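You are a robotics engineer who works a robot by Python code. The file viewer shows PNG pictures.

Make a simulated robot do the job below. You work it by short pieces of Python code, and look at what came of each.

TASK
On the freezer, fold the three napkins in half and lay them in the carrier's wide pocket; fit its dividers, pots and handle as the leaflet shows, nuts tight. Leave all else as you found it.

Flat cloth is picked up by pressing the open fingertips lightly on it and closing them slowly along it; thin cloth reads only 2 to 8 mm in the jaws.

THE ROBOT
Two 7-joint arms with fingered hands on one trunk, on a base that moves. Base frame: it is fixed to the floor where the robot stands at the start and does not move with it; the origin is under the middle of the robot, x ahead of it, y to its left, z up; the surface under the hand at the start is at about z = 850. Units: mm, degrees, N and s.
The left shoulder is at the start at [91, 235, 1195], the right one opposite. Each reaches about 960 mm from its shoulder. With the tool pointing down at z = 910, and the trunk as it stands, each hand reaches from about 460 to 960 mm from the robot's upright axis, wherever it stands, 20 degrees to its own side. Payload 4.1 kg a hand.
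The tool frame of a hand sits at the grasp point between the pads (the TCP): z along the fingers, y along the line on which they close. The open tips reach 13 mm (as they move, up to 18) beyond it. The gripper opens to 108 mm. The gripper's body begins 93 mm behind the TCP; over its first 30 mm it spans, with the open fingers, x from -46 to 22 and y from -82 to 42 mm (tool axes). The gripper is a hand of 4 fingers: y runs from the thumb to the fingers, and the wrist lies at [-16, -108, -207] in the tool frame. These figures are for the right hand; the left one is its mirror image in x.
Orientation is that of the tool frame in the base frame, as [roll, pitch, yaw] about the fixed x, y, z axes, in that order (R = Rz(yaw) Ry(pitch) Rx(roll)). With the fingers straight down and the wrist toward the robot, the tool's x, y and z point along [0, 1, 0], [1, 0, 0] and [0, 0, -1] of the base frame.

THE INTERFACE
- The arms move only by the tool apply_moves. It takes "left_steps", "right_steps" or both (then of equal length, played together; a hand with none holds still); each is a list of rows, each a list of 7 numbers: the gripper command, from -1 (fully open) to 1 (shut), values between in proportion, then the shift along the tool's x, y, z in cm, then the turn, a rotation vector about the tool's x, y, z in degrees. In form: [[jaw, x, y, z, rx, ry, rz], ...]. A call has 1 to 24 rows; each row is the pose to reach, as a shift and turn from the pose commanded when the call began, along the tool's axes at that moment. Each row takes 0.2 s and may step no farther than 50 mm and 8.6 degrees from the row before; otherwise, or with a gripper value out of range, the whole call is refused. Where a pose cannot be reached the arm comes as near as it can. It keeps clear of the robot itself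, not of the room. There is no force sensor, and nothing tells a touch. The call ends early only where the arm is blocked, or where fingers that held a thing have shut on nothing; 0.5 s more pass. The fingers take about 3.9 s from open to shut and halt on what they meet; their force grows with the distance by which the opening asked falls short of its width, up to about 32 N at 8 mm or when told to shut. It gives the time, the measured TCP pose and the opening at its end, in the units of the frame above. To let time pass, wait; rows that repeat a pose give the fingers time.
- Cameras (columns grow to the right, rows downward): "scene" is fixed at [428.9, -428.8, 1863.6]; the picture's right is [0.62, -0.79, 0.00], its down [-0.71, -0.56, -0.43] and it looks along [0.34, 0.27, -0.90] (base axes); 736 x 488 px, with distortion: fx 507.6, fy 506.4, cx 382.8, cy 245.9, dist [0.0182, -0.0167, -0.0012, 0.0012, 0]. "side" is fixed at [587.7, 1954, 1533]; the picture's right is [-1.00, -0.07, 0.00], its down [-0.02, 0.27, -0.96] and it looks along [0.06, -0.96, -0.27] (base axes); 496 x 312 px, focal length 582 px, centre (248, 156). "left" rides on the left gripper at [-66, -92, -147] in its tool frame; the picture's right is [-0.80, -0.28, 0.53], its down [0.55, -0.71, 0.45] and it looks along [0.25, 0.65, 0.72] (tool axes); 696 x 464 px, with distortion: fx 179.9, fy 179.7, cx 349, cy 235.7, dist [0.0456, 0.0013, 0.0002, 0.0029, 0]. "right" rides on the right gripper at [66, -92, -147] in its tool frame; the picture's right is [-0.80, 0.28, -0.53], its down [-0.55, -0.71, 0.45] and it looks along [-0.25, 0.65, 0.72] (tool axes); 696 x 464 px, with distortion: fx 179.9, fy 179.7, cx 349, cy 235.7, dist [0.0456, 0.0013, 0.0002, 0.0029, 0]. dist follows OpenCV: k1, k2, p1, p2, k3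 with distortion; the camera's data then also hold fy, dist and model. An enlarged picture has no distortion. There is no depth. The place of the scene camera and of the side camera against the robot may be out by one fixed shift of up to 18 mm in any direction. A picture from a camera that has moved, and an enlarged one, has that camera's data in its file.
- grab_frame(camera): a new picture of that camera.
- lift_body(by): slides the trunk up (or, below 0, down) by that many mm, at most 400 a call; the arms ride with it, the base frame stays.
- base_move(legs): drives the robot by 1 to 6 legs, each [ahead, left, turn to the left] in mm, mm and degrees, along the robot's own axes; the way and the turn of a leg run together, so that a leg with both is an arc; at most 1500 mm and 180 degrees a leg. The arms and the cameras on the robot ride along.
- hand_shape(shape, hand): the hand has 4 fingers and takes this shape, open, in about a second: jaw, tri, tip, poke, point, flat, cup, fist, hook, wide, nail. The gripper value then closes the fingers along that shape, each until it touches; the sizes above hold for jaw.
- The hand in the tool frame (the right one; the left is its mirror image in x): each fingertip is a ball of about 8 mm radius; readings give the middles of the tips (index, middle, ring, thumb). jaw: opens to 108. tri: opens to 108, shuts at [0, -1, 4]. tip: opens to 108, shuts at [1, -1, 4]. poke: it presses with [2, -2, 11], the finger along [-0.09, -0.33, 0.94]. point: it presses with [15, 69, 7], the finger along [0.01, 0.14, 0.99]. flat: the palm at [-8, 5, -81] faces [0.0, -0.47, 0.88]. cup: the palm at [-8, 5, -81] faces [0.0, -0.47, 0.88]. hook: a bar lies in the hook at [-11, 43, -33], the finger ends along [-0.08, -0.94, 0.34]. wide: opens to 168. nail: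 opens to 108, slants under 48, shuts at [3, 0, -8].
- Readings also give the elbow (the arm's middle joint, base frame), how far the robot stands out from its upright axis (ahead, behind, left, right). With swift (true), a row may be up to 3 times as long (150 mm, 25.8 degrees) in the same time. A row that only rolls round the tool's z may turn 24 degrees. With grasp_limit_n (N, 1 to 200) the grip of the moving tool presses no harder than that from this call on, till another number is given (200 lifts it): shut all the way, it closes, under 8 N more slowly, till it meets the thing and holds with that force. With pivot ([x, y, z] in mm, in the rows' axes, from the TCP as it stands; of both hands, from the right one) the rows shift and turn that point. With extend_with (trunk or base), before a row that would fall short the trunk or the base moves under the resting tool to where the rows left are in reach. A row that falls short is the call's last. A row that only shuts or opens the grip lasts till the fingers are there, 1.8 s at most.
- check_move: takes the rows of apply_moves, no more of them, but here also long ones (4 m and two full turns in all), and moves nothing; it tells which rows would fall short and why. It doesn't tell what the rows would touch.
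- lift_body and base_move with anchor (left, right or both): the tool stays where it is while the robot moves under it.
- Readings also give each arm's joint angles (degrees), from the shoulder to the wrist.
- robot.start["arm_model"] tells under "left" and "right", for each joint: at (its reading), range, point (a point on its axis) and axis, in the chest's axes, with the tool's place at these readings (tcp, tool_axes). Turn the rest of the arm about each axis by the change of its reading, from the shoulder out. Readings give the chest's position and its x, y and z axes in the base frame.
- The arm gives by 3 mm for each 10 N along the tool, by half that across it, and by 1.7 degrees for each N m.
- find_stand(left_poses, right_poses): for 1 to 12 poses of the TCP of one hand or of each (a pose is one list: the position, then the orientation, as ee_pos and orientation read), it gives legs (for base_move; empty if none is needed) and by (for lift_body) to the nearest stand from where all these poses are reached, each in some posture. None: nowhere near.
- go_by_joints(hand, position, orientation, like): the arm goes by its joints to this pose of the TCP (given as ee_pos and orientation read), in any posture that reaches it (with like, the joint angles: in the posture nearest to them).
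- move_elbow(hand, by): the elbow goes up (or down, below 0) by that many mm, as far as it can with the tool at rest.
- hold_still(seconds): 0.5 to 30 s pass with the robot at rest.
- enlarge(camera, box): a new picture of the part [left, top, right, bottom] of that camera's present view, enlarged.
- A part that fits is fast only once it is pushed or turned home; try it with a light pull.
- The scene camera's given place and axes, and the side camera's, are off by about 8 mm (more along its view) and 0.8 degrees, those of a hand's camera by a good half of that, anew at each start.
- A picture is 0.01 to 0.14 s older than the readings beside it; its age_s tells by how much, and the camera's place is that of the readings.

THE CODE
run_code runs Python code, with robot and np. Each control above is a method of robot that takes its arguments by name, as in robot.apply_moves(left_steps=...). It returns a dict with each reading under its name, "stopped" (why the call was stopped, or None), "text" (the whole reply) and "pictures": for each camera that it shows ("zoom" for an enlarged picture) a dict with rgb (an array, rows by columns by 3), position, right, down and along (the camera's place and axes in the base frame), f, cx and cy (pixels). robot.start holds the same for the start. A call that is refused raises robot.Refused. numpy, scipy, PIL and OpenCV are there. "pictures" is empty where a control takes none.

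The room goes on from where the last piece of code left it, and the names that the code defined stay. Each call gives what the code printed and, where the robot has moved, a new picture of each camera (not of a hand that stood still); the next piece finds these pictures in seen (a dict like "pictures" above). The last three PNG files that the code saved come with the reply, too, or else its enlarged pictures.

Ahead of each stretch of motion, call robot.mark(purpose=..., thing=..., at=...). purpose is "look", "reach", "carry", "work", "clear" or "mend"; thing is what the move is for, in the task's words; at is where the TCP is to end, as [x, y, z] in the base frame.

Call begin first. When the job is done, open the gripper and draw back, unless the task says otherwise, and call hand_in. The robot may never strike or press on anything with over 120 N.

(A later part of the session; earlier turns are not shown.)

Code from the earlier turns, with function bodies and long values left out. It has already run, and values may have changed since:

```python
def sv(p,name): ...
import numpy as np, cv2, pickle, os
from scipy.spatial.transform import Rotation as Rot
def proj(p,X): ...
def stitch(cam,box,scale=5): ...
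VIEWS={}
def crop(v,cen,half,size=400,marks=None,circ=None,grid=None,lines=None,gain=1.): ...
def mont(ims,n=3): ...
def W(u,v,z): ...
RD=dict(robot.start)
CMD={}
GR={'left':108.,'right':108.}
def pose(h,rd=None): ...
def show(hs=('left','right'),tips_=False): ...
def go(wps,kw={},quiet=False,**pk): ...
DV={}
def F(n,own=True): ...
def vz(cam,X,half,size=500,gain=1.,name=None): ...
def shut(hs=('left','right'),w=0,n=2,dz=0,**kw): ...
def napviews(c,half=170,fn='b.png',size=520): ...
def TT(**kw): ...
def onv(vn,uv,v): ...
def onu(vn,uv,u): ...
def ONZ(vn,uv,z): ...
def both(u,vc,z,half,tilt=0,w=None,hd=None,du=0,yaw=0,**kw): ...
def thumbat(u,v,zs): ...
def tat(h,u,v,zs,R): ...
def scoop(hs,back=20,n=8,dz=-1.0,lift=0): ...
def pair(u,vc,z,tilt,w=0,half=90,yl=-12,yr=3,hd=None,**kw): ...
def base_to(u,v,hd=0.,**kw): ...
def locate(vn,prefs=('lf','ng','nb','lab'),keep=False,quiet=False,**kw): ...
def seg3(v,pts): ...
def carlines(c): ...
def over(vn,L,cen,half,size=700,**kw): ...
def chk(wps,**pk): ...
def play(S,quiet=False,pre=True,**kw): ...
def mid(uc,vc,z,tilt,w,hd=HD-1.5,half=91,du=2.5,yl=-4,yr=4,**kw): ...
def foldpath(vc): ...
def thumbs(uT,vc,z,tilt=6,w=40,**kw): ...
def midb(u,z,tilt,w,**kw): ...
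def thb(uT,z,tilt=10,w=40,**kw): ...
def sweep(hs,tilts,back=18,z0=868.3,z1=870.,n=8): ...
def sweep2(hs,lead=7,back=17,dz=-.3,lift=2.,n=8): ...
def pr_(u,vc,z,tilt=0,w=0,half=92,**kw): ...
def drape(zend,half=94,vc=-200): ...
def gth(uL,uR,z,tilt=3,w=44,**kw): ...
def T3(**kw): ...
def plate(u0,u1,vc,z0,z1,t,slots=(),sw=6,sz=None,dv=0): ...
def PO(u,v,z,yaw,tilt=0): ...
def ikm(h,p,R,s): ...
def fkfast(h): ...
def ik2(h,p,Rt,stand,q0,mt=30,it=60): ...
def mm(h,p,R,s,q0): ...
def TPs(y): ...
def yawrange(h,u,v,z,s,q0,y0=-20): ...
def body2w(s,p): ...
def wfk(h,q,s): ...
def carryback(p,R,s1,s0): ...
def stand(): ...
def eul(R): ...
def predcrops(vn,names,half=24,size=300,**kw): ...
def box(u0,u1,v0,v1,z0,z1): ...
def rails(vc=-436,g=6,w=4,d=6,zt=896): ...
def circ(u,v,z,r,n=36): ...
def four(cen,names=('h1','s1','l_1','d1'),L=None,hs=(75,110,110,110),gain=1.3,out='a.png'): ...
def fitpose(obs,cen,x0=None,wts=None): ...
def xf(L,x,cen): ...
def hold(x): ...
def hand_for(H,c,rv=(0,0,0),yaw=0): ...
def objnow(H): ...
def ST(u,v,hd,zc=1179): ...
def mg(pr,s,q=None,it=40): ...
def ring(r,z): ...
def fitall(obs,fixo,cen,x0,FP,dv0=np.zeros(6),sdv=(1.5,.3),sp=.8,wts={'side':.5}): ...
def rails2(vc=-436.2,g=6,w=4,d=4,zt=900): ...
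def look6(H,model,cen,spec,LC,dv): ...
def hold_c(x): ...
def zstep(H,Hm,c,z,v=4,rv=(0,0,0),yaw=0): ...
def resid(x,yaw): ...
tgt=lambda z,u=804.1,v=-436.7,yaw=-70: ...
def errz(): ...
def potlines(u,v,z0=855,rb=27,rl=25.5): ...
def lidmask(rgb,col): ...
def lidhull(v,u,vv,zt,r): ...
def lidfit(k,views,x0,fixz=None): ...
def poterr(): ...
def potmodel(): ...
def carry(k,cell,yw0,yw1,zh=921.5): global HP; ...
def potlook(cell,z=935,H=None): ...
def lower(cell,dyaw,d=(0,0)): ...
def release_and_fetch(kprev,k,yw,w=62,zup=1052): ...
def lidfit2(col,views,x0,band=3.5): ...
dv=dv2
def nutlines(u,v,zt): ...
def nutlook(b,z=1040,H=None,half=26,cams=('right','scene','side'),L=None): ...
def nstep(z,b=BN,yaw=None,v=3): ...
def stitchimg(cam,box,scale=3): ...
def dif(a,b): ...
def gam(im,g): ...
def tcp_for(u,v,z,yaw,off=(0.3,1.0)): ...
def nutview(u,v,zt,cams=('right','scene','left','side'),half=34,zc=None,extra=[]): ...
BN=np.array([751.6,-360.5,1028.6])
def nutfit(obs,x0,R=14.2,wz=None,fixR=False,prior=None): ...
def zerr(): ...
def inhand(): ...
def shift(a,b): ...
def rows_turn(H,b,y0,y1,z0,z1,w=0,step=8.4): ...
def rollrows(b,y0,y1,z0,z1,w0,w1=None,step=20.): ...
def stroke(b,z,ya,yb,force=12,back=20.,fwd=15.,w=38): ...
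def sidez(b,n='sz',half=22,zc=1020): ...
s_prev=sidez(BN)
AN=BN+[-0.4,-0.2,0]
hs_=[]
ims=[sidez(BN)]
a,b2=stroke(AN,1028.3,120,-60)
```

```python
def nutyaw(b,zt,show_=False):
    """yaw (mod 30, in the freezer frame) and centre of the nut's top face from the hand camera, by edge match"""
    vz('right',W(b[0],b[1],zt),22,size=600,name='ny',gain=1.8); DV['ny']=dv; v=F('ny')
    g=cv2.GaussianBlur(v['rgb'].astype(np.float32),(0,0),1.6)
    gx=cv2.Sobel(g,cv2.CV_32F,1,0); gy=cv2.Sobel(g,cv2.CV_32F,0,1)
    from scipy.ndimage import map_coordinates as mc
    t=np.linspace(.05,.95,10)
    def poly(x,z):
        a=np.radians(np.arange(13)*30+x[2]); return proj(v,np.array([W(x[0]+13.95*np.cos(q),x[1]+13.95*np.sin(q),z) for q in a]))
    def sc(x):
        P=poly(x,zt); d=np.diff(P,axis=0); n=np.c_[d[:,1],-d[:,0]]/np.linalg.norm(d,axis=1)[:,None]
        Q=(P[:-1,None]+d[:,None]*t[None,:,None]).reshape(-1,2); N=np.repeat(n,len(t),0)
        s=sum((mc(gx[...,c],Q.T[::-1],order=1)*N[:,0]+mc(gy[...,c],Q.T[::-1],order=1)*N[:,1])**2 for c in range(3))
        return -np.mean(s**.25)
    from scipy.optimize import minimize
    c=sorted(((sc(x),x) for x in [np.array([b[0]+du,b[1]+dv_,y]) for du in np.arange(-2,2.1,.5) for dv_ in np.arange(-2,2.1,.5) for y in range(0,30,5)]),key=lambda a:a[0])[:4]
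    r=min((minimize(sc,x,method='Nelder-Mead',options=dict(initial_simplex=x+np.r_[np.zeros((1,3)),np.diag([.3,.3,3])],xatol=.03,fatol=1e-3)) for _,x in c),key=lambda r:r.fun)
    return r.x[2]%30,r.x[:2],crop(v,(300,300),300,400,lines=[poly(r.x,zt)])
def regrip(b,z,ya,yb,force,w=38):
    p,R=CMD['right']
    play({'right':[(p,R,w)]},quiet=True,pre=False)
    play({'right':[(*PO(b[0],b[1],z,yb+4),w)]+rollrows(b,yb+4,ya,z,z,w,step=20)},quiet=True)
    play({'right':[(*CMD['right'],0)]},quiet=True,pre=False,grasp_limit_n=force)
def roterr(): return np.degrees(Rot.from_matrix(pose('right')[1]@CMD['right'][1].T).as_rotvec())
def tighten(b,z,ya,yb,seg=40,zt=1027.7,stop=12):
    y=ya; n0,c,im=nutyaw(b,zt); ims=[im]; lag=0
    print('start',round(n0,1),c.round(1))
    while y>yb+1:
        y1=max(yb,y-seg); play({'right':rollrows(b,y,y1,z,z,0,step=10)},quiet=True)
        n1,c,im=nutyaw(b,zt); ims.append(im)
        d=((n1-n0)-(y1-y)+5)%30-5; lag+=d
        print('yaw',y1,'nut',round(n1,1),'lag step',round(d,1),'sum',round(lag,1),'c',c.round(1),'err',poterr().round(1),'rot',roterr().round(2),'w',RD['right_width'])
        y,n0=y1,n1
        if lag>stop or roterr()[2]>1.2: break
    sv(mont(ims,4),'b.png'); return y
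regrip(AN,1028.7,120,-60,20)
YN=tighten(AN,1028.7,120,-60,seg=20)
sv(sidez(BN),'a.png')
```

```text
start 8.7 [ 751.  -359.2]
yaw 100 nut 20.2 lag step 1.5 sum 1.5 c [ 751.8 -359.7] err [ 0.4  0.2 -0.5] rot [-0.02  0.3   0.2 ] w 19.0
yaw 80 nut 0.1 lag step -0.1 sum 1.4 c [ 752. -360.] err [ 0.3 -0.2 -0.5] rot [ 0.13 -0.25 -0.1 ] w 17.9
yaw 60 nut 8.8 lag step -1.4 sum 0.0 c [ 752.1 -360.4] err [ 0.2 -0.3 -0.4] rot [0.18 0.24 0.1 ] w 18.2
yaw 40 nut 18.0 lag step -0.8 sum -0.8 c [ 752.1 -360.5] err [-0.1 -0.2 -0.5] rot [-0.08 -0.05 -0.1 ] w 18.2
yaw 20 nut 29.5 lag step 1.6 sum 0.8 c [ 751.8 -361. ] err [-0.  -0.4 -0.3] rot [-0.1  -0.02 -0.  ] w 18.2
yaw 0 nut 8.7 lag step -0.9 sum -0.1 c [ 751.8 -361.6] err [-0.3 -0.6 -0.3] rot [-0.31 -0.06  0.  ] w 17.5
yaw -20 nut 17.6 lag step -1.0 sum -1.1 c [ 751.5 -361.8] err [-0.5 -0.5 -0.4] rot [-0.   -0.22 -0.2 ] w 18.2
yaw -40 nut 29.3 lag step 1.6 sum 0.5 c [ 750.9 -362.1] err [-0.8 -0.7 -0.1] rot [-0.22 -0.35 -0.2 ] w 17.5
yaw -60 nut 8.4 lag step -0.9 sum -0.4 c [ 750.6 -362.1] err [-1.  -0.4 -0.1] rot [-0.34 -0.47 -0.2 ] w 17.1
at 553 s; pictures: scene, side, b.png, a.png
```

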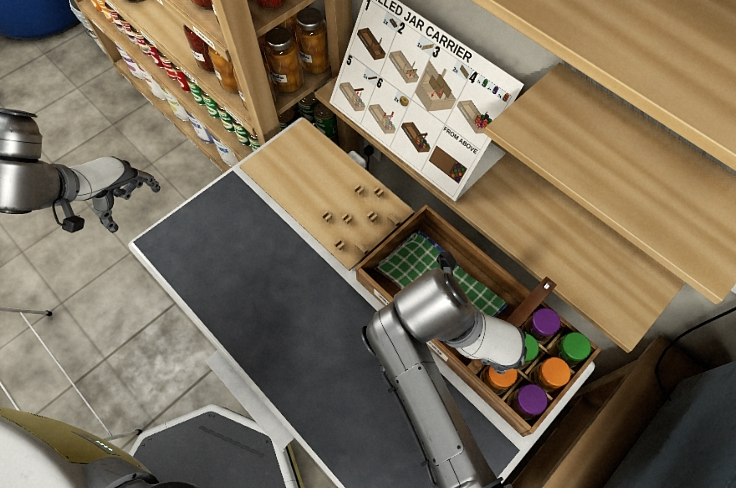

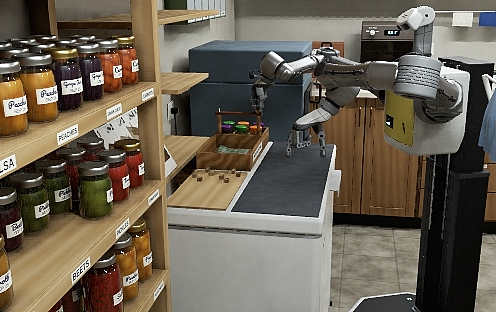

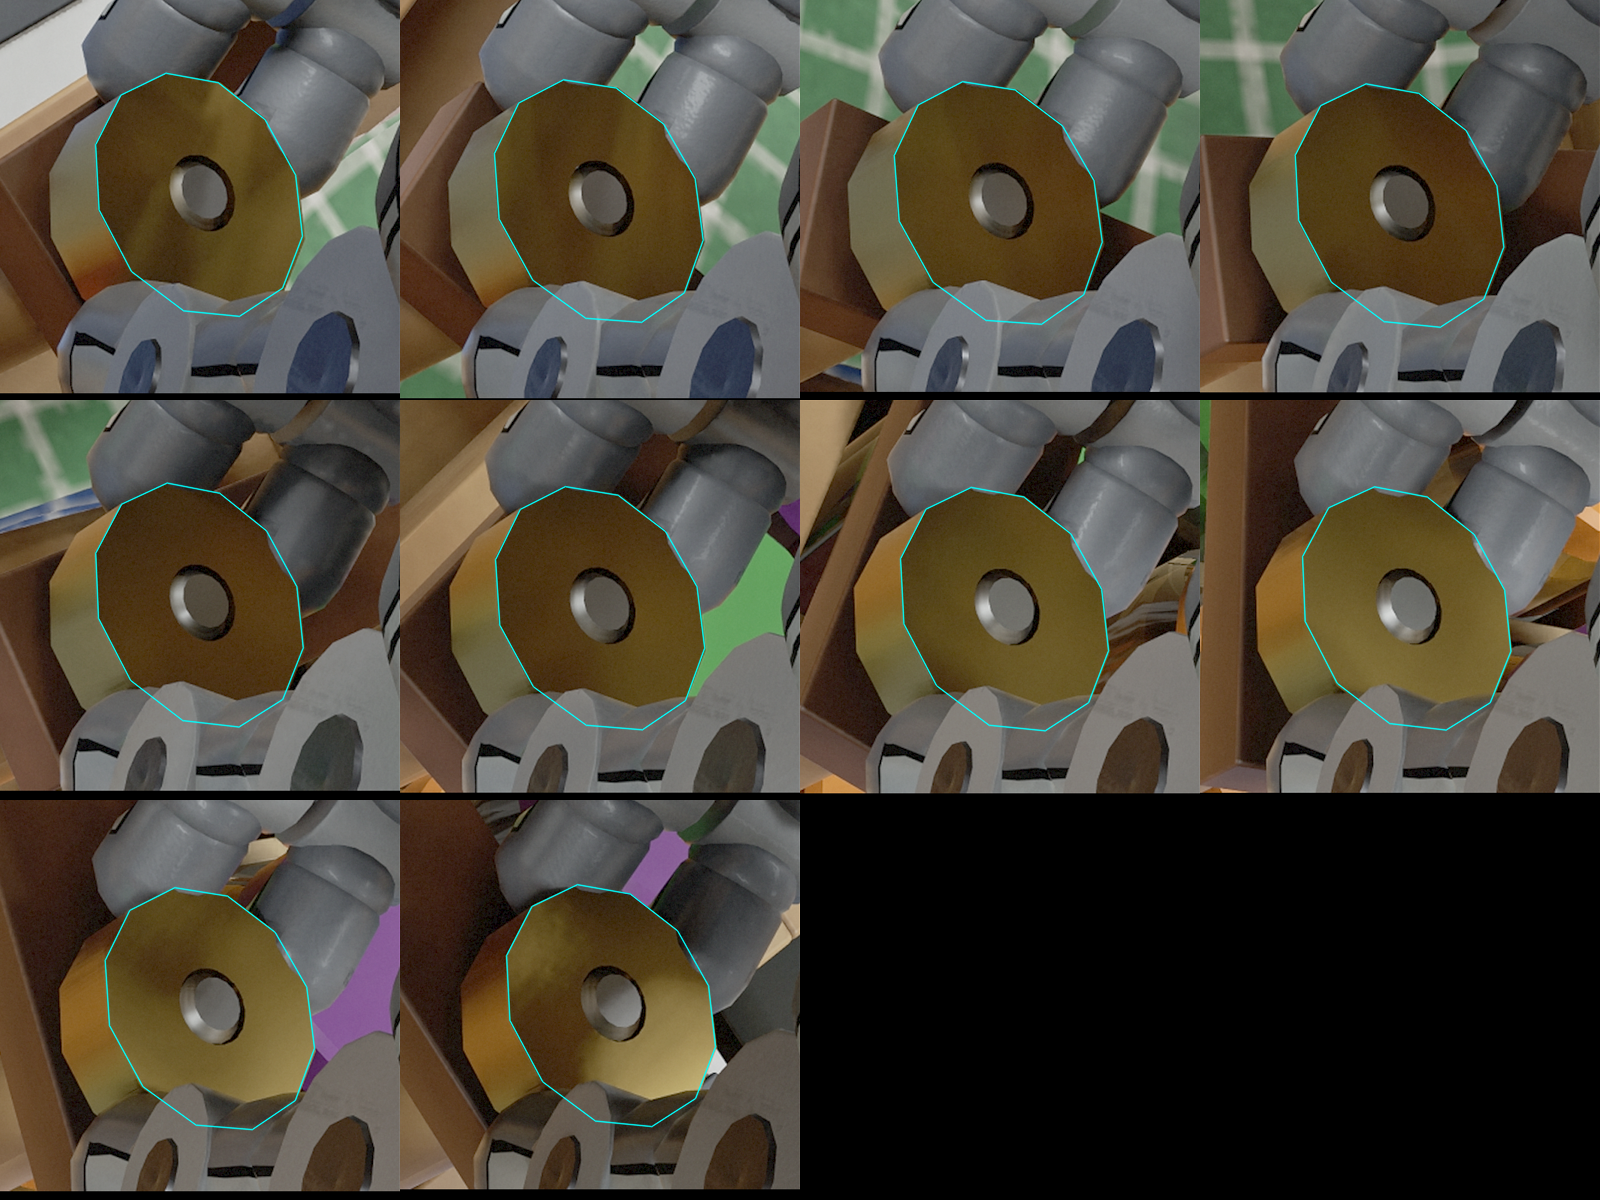

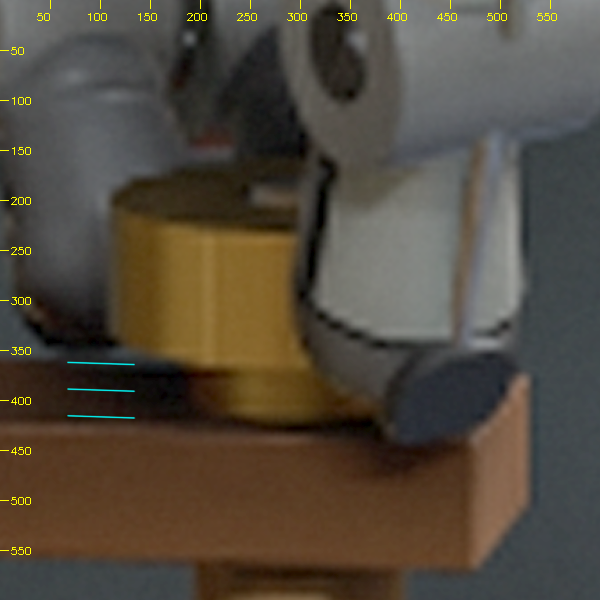

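```python
regrip(AN,1028.0,120,-60,20)
YN=tighten(AN,1028.0,120,-60,seg=20,zt=1027.2)
sv(sidez(BN),'a.png')
```

```text
start 28.5 [ 752.7 -359. ]
yaw 100 nut 7.4 lag step -1.2 sum -1.2 c [ 752.2 -358.8] err [-2.8  1.3 -0.3] rot [-0.01  0.2   0.6 ] w 14.8
yaw 80 nut 16.3 lag step -1.0 sum -2.2 c [ 752.2 -362.8] err [-7.   0.5  0.9] rot [-0.01  0.32  0.9 ] w 14.8
STOPPED stopped in row 3 (right hand): the held thing left the tool; the commanded pose is now the measured one [] rows 0 3 of 3 t 567.4
right uvz [ 749.35 -365.37 1028.6 ] err [-1.85 -4.67  0.6 ] rot [-0.05 -0.09  0.5 ] w 1.1 q [30, 116, -39, 110, 135, -44, -40] [[10.6, 4.1, 4.7], [-7.8, 18.6, 4.7], [-27.8, -7.3, -59.6], [1.9, -1.3, 1.8]]
Traceback (most recent call last):
  File "code196", line 3, in <module>
    YN=tighten(AN,1028.0,120,-60,seg=20,zt=1027.2)
  File "code195", line 30, in tighten
    y1=max(yb,y-seg); play({'right':rollrows(b,y,y1,z,z,0,step=10)},quiet=True)
                      ~~~~^^^^^^^^^^^^^^^^^^^^^^^^^^^^^^^^^^^^^^^^^^^^^^^^^^^^^
  File "code51", line 16, in play
    sync(*hs); raise RuntimeError('stopped')
               ^^^^^^^^^^^^^^^^^^^^^^^^^^^^^
RuntimeError: stopped
at 567 s; pictures: scene, right, side, 1792_zoom.png, 1796_zoom.png, 1800_zoom.png
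```

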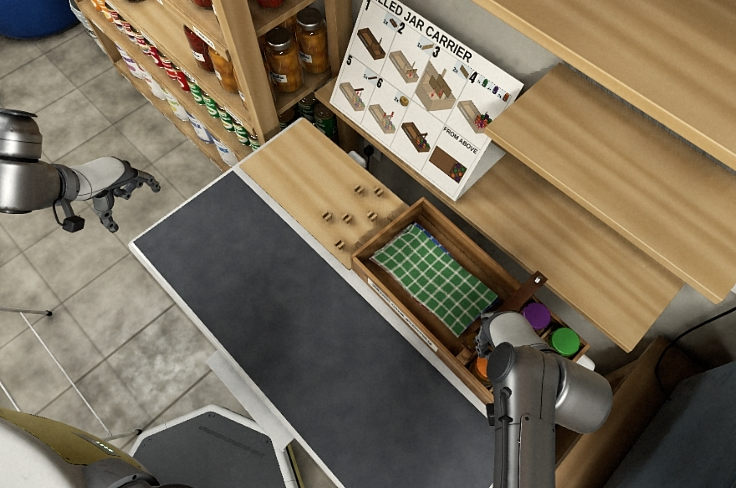

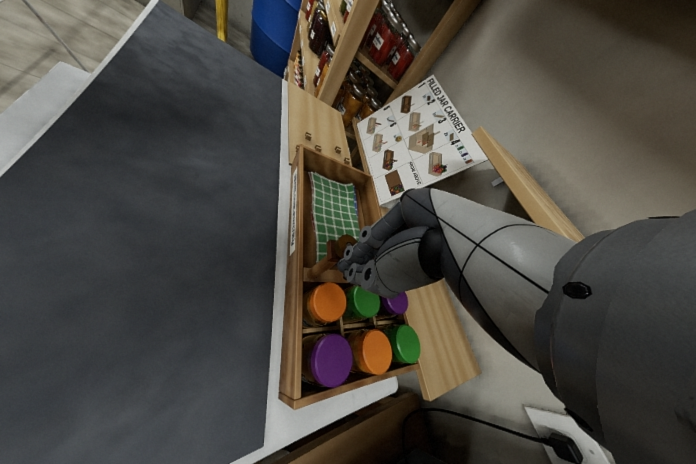

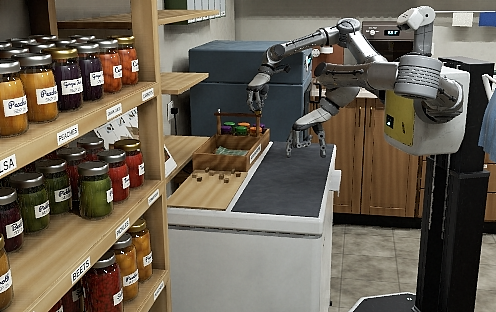

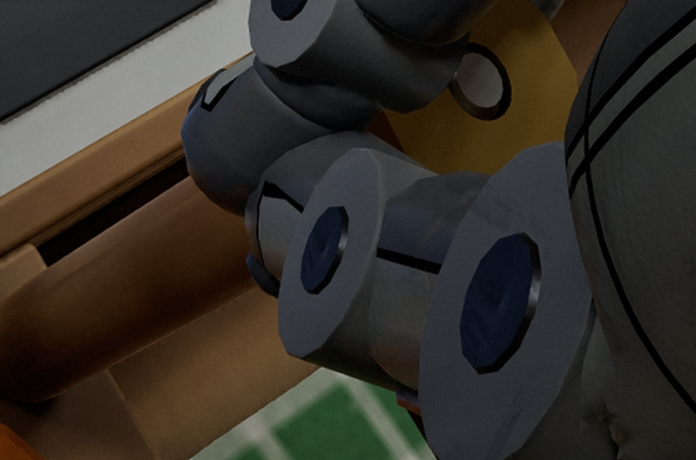

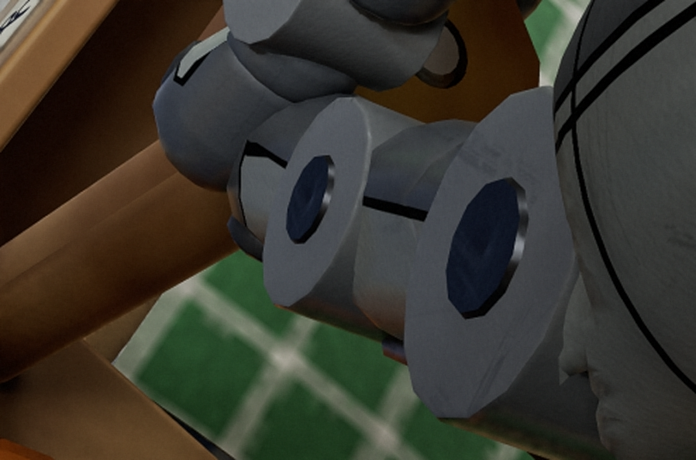

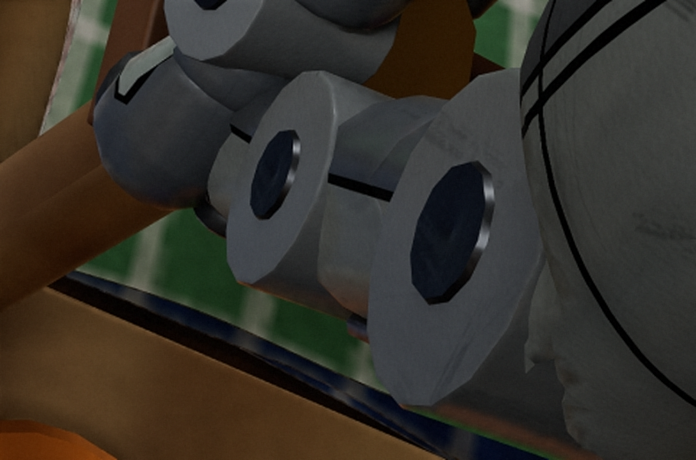

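```python
z=stitch('scene',[220,100,640,460],3); z['cam']='scene'; VIEWS['m1']=z; sv(z,'a.png')
z=stitch('side',[160,70,290,215],7); z['cam']='side'; VIEWS['m2']=z; sv(gam(z['rgb'],1.3),'b.png')
z=robot.enlarge(camera='right',box=[270,130,440,410])['pictures']['zoom']; sv(cv2.resize(gam(z['rgb'],1.5),None,fx=2,fy=2,interpolation=cv2.INTER_CUBIC),'c.png')
show(('right',),True)
```

```text
right uvz [ 749.35 -365.37 1028.6 ] err [0. 0. 0.] rot [0. 0. 0.] w 1.1 q [30, 116, -39, 110, 135, -44, -40] [[10.6, 4.1, 4.7], [-7.8, 18.6, 4.7], [-27.8, -7.3, -59.6], [1.9, -1.3, 1.8]]
at 567 s; pictures: a.png, b.png, c.png
```

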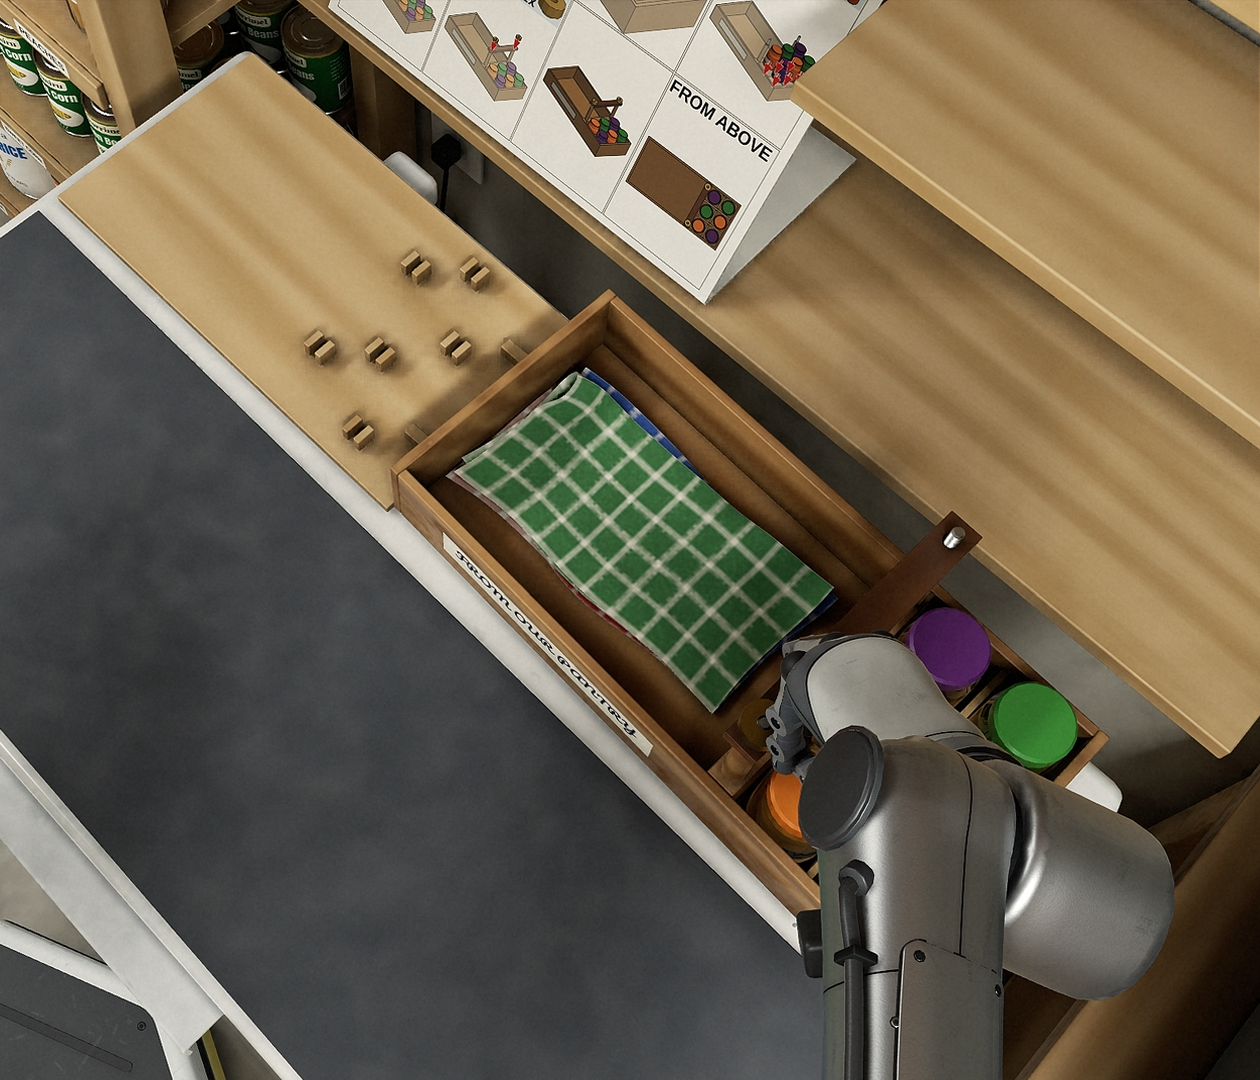

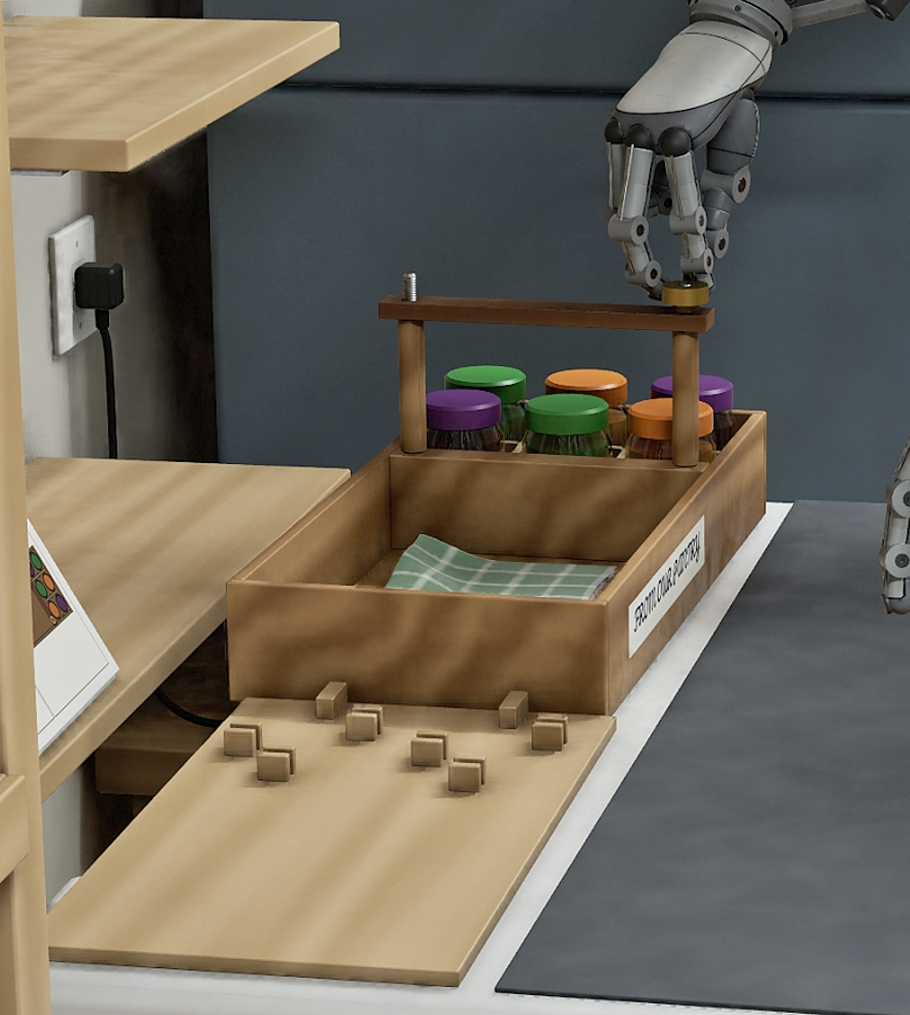

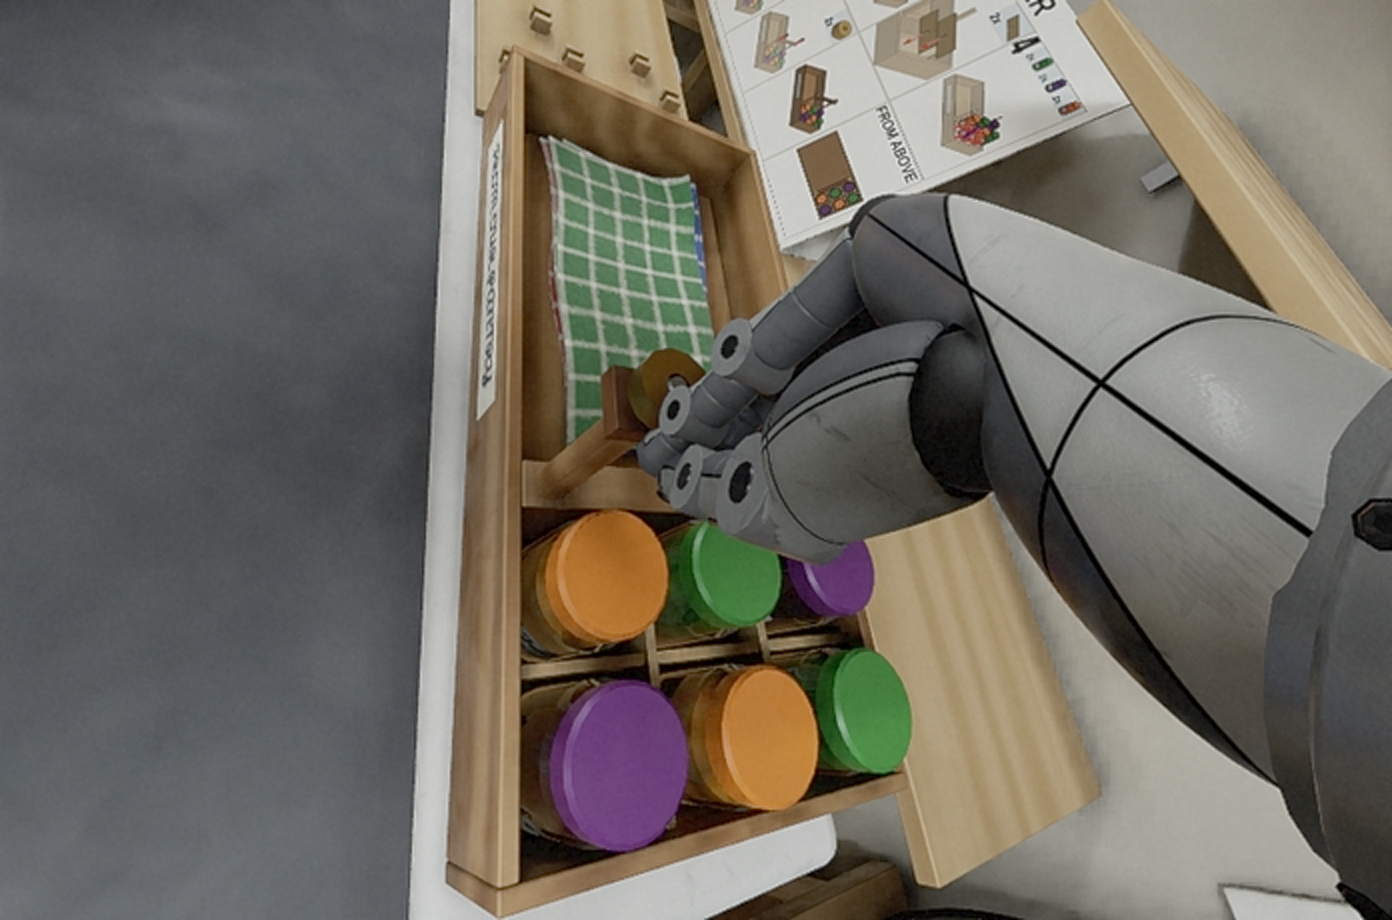

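```python
print('far bolt',TT(m1=(957,534),m2=(410,275)))
print('rim NL',TT(m1=(391,467),m2=(606,602)))
print('rim FL',TT(m1=(611,290),m2=(228,582)))
print('rim FR',ONZ('m1',(1108,735),917))
print('tray NR',TT(m1=(388,507),m2=(615,717)),'tray NL',TT(m1=(60,199),m2=(458,973)))
ims=[]
for i,(cam,X) in enumerate([('scene',(747,-340,1025)),('side',(747,-340,1025)),('right',(747,-345,1025)),('scene',(918,-345,1025)),('side',(918,-345,1025))]):
    n='y%d'%i; vz(cam,W(*X),32,size=600,name=n,gain=1.7); DV[n]=dv if cam=='right' else None; ims.append(crop(F(n),(300,300),300,600,grid=50))
sv(mont(ims,3),'a.png')
```

```text
far bolt (array([ 919.23, -342.17, 1027.15]), [0.4, 0.4])
rim NL (array([741.54, -34.11, 918.49]), [0.6, 0.6])
rim FL (array([952.43, -43.77, 917.01]), [0.4, 0.4])
rim FR [ 935.26 -489.08  917.  ]
tray NR (array([736.56, -32.34, 855.02]), [0.4, 0.4]) tray NL (array([736.61, 344.09, 853.28]), [0.1, 0.1])
at 567 s; pictures: a.png
```

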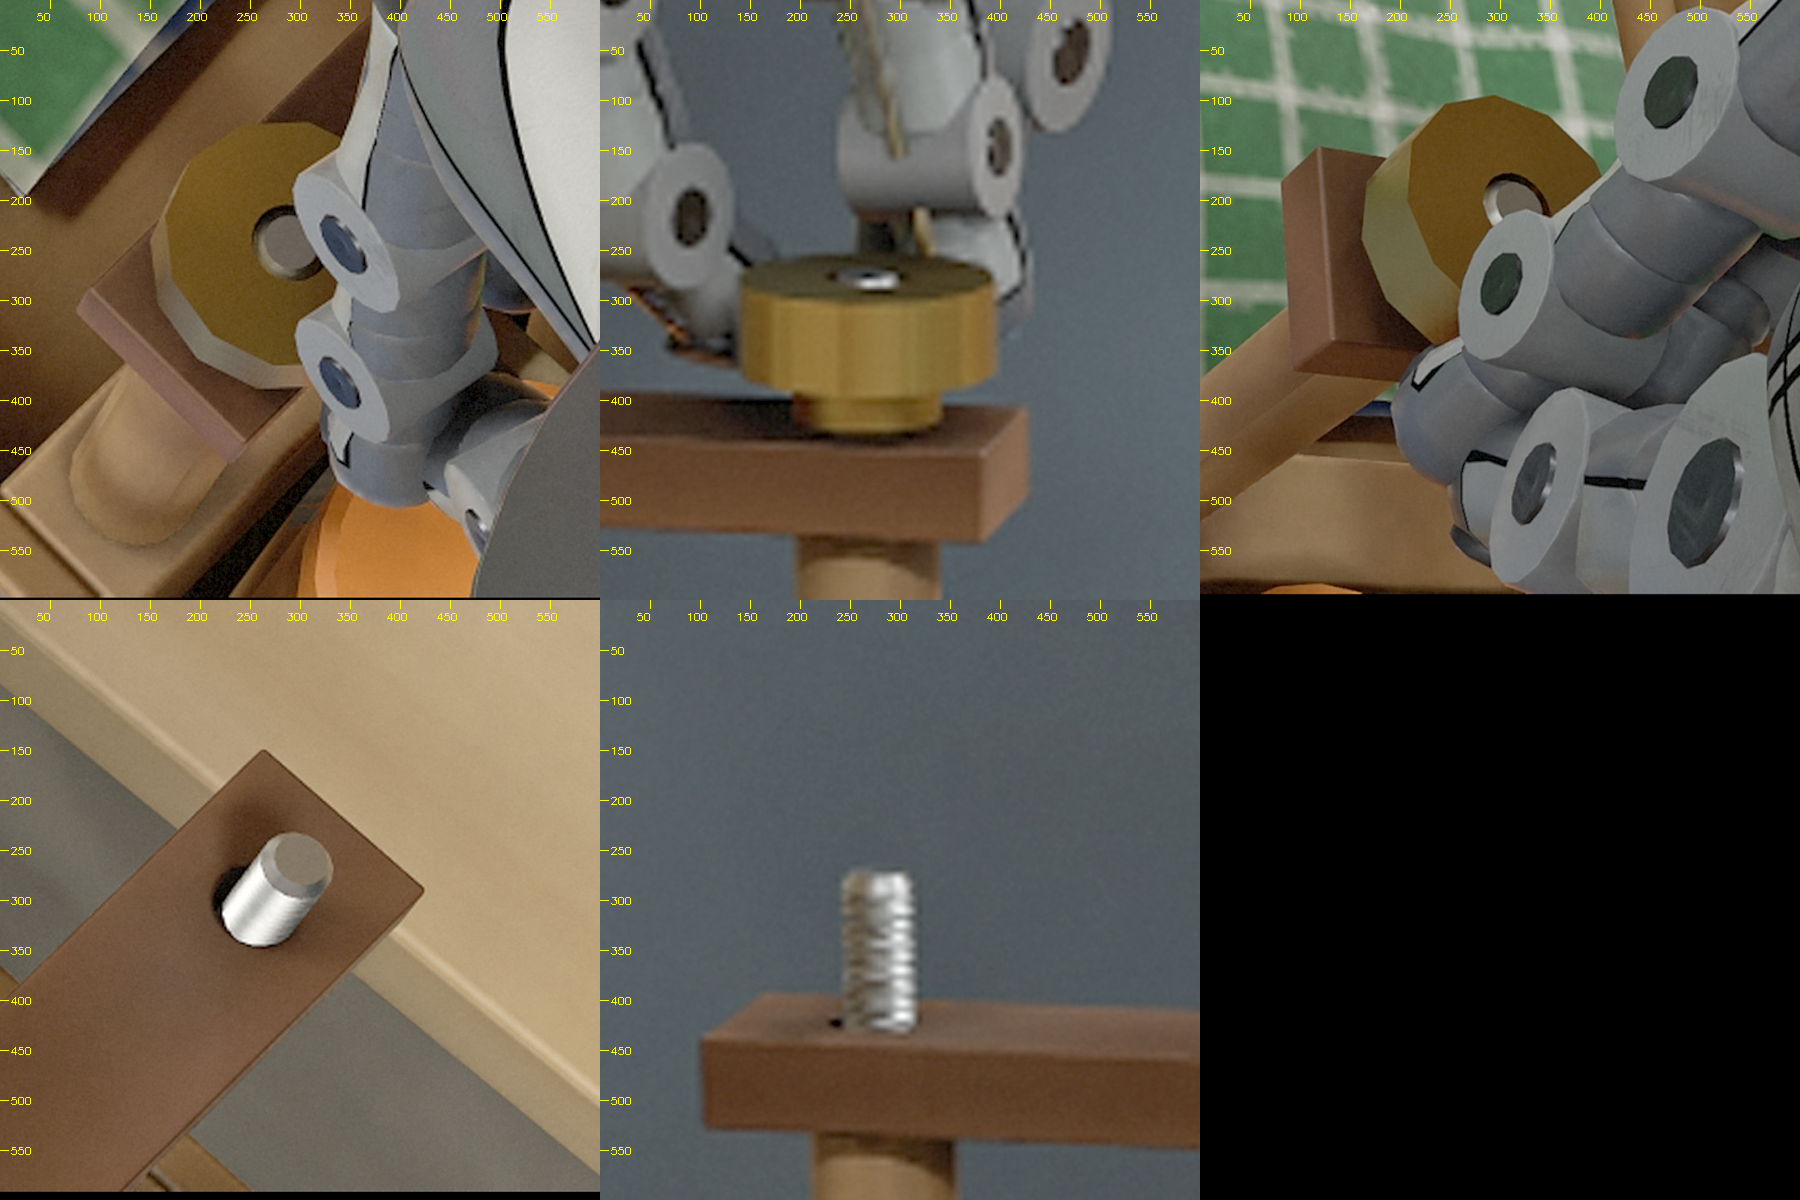

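```python
print(TT(y0=(288,241),y1=(272,276)),TT(y0=(288,241),y1=(272,276),y2=(317,203)),ONZ('y0',(288,241),1028.6),ONZ('y2',(317,203),1028.6))
print(TT(y3=(301,259),y4=(277,270)),ONZ('y3',(301,259),1028.4))
```

```text
(array([ 749.53, -334.99, 1028.68]), [0.4, 0.4]) (array([ 749.45, -334.75, 1028.8 ]), [0.5, 0.4, 0.2]) [ 749.94 -334.94 1028.6 ] [ 749.57 -334.39 1028.6 ]
(array([ 919.89, -342.24, 1028.82]), [0.1, 0.1]) [ 920.24 -342.21 1028.4 ]
at 567 s; pictures: none, as the robot has not moved
```

```python
BN=np.array([749.6,-334.8,1028.6]); BF=np.array([920.0,-342.2,1028.6]); AN=BN+[-0.2,-0.3,0]
robot.mark(purpose='mend',thing='nut',at=list(map(float,W(AN[0],AN[1],1029))))
p0,R0_=CMD['right']; GR['right']=2
go([dict(right=(p0+[-1,-3,24],R0_,10),v=10,b=8),dict(right=(*PO(AN[0],AN[1],1052,112),38),b=8),dict(right=(*PO(AN[0],AN[1],1029.0,120),38),v=9)])
n0,c,im=nutyaw(BN,1027.3); print(n0,c); sv(np.hstack([cv2.resize(im,(600,600)),sidez(BN,half=32)]),'a.png')
```

```text
t 570.4 rows 13
right uvz [ 749.72 -333.41 1028.7 ] err [ 0.32  1.69 -0.3 ] rot [ 0.09  0.05 -0.4 ] w 39.1 q [42, 92, -31, 91, 133, -94, -80] [[9.7, 26.3, 4.6], [-8.8, 27.3, 3.8], [-27.8, -7.3, -59.6], [-1.6, -26.6, 3.0]]
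3.094657553987176 [ 749.4 -334.3]
at 570 s; pictures: scene, right, side, a.png
```

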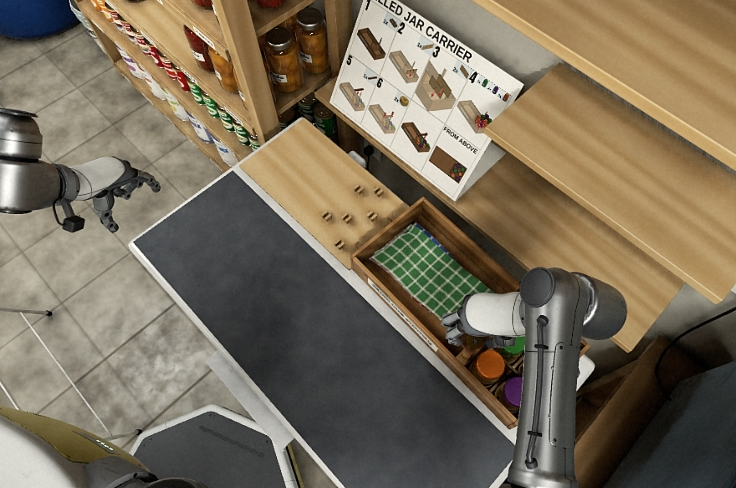

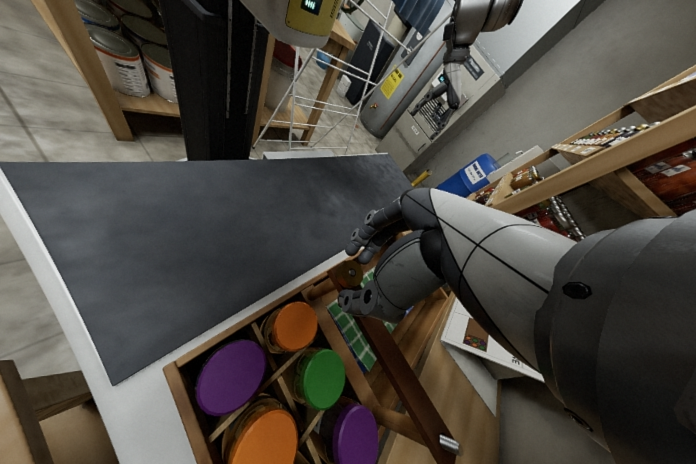

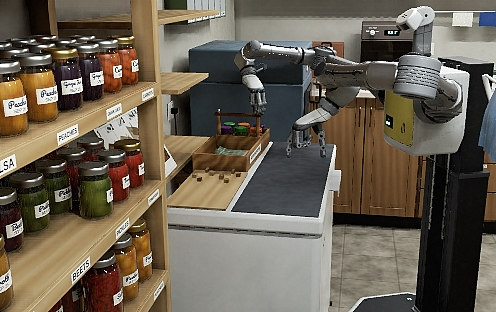

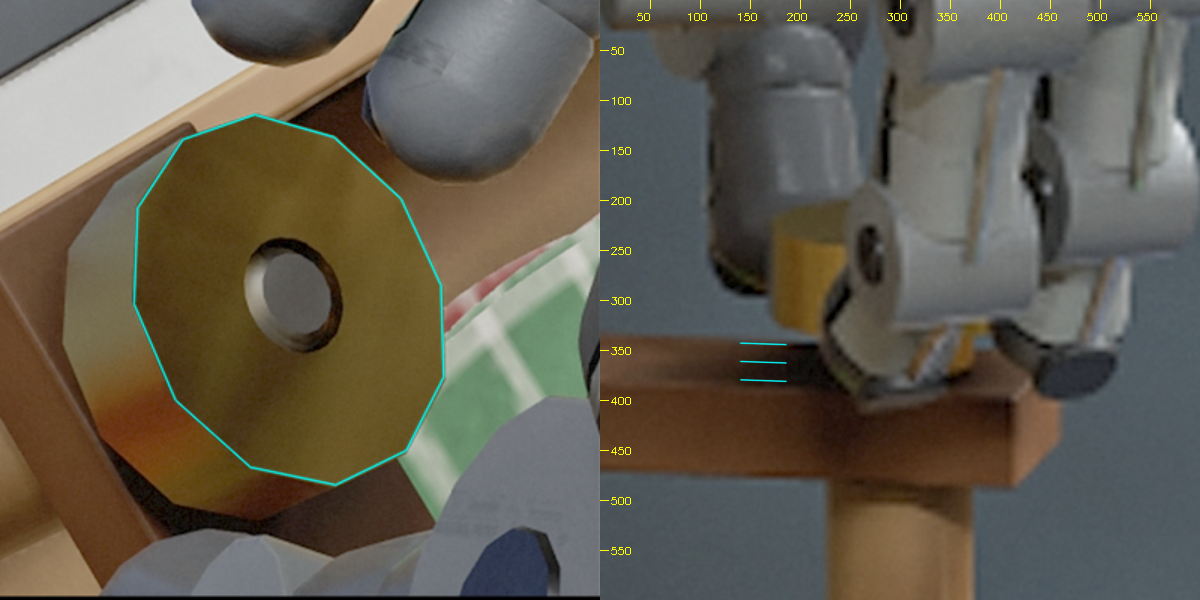

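```python
def tighten(b,z,ya,yb,seg=20,zt=1027.3,stop=8):
    y=ya; n0,c,im=nutyaw(b,zt); ims=[im]; lag=0
    print('start',round(n0,1),c.round(1),'w',RD['right_width'],'err',poterr().round(1))
    ok=lambda: RD['right_width']>15 and np.abs(poterr()).max()<2.4 and np.linalg.norm(c-b[:2])<2.6
    while y>yb+1 and ok():
        y1=max(yb,y-seg); play({'right':rollrows(b,y,y1,z,z,0,step=10)},quiet=True)
        n1,c,im=nutyaw(b,zt); ims.append(im)
        d=((n1-n0)-(y1-y)+5)%30-5; lag+=d
        print('yaw',y1,'nut',round(n1,1),'lag step',round(d,1),'sum',round(lag,1),'c',c.round(1),'err',poterr().round(1),'rot',roterr().round(2),'w',RD['right_width'],RD['right_fingertips'])
        y,n0=y1,n1
        if lag>stop or roterr()[2]>1.2: break
    sv(mont(ims,4),'b.png'); return y
robot.mark(purpose='work',thing='nut',at=list(map(float,W(AN[0],AN[1],1029))))
play({'right':[(*CMD['right'],0)]},pre=False,grasp_limit_n=20)
YN=tighten(AN,1029.0,120,-60)
sv(sidez(BN),'a.png')
```

```text
t 572.3 rows 1
right uvz [ 750.07 -332.96 1028.6 ] err [ 0.67  2.14 -0.4 ] rot [ 0.09  0.05 -0.4 ] w 19.8 q [42, 92, -31, 91, 133, -94, -80] [[8.0, 15.1, 3.5], [-9.6, 12.9, 2.6], [-27.6, -8.0, -66.0], [-0.8, -20.0, 2.3]]
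start 2.7 [ 749.2 -333.5] w 19.8 err [ 0.7  2.1 -0.4]
yaw 100 nut 14.2 lag step 1.5 sum 1.5 c [ 749.8 -334.1] err [ 1.3  1.7 -0.4] rot [-0.01  0.1  -0.1 ] w 18.2 [[9.5, 14.4, 3.6], [-8.4, 12.3, 3.9], [-27.5, -4.5, -71.2], [-0.7, -19.7, 3.5]]
yaw 80 nut 23.7 lag step -0.5 sum 1.0 c [ 750.2 -334.2] err [ 1.6  1.1 -0.4] rot [-0.13  0.25 -0.1 ] w 18.2 [[9.5, 14.4, 3.6], [-8.4, 12.3, 3.9], [-27.5, -4.5, -71.2], [-0.7, -19.7, 3.5]]
yaw 60 nut 3.2 lag step -0.5 sum 0.5 c [ 750.1 -334.6] err [ 1.6  0.3 -0.3] rot [-0.1 -0.3 -0.2] w 17.9 [[10.3, 15.9, 3.4], [-8.4, 12.3, 3.9], [-27.5, -4.5, -71.2], [-0.7, -19.7, 3.5]]
yaw 40 nut 13.3 lag step 0.2 sum 0.7 c [ 750.4 -334.9] err [ 1.4 -0.4 -0.5] rot [ 0.14 -0.03 -0.4 ] w 18.2 [[9.9, 15.0, 4.1], [-8.4, 12.3, 3.9], [-27.5, -4.5, -71.2], [-0.5, -19.9, 2.3]]
yaw 20 nut 23.2 lag step -0.1 sum 0.5 c [ 750.3 -335.6] err [ 1.  -0.9 -0.6] rot [-0.1  -0.02 -0.4 ] w 18.2 [[9.9, 15.0, 4.1], [-10.1, 13.1, 4.0], [-27.5, -4.5, -71.2], [-0.5, -19.9, 2.3]]
yaw 0 nut 3.5 lag step 0.3 sum 0.8 c [ 749.9 -336.2] err [ 0.4 -1.5 -0.6] rot [-0.17  0.22 -0.2 ] w 18.2 [[9.5, 15.9, 3.6], [-10.1, 13.1, 4.0], [-27.5, -4.5, -71.2], [-1.1, -18.8, 2.2]]
yaw -20 nut 13.1 lag step -0.4 sum 0.4 c [ 749.7 -336.6] err [-0.4 -1.7 -0.5] rot [-0.45  0.   -0.2 ] w 18.6 [[9.5, 15.9, 3.6], [-8.2, 14.4, 3.6], [-27.5, -4.5, -71.2], [-1.1, -18.8, 2.2]]
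yaw -40 nut 24.8 lag step 1.7 sum 2.1 c [ 748.9 -336.7] err [-1.3 -1.6 -0.4] rot [ 0.07  0.07 -0.1 ] w 18.6 [[9.5, 15.9, 3.6], [-8.2, 14.4, 3.6], [-27.5, -4.5, -71.2], [-1.1, -18.8, 2.2]]
yaw -60 nut 4.6 lag step -0.2 sum 1.9 c [ 748.7 -336.5] err [-2.1 -0.9 -0.3] rot [-0.08  0.18 -0.3 ] w 18.6 [[9.5, 15.9, 3.6], [-8.2, 14.4, 3.6], [-27.5, -4.5, -71.2], [-1.1, -18.8, 2.2]]
at 582 s; pictures: scene, right, side, b.png, a.png
```

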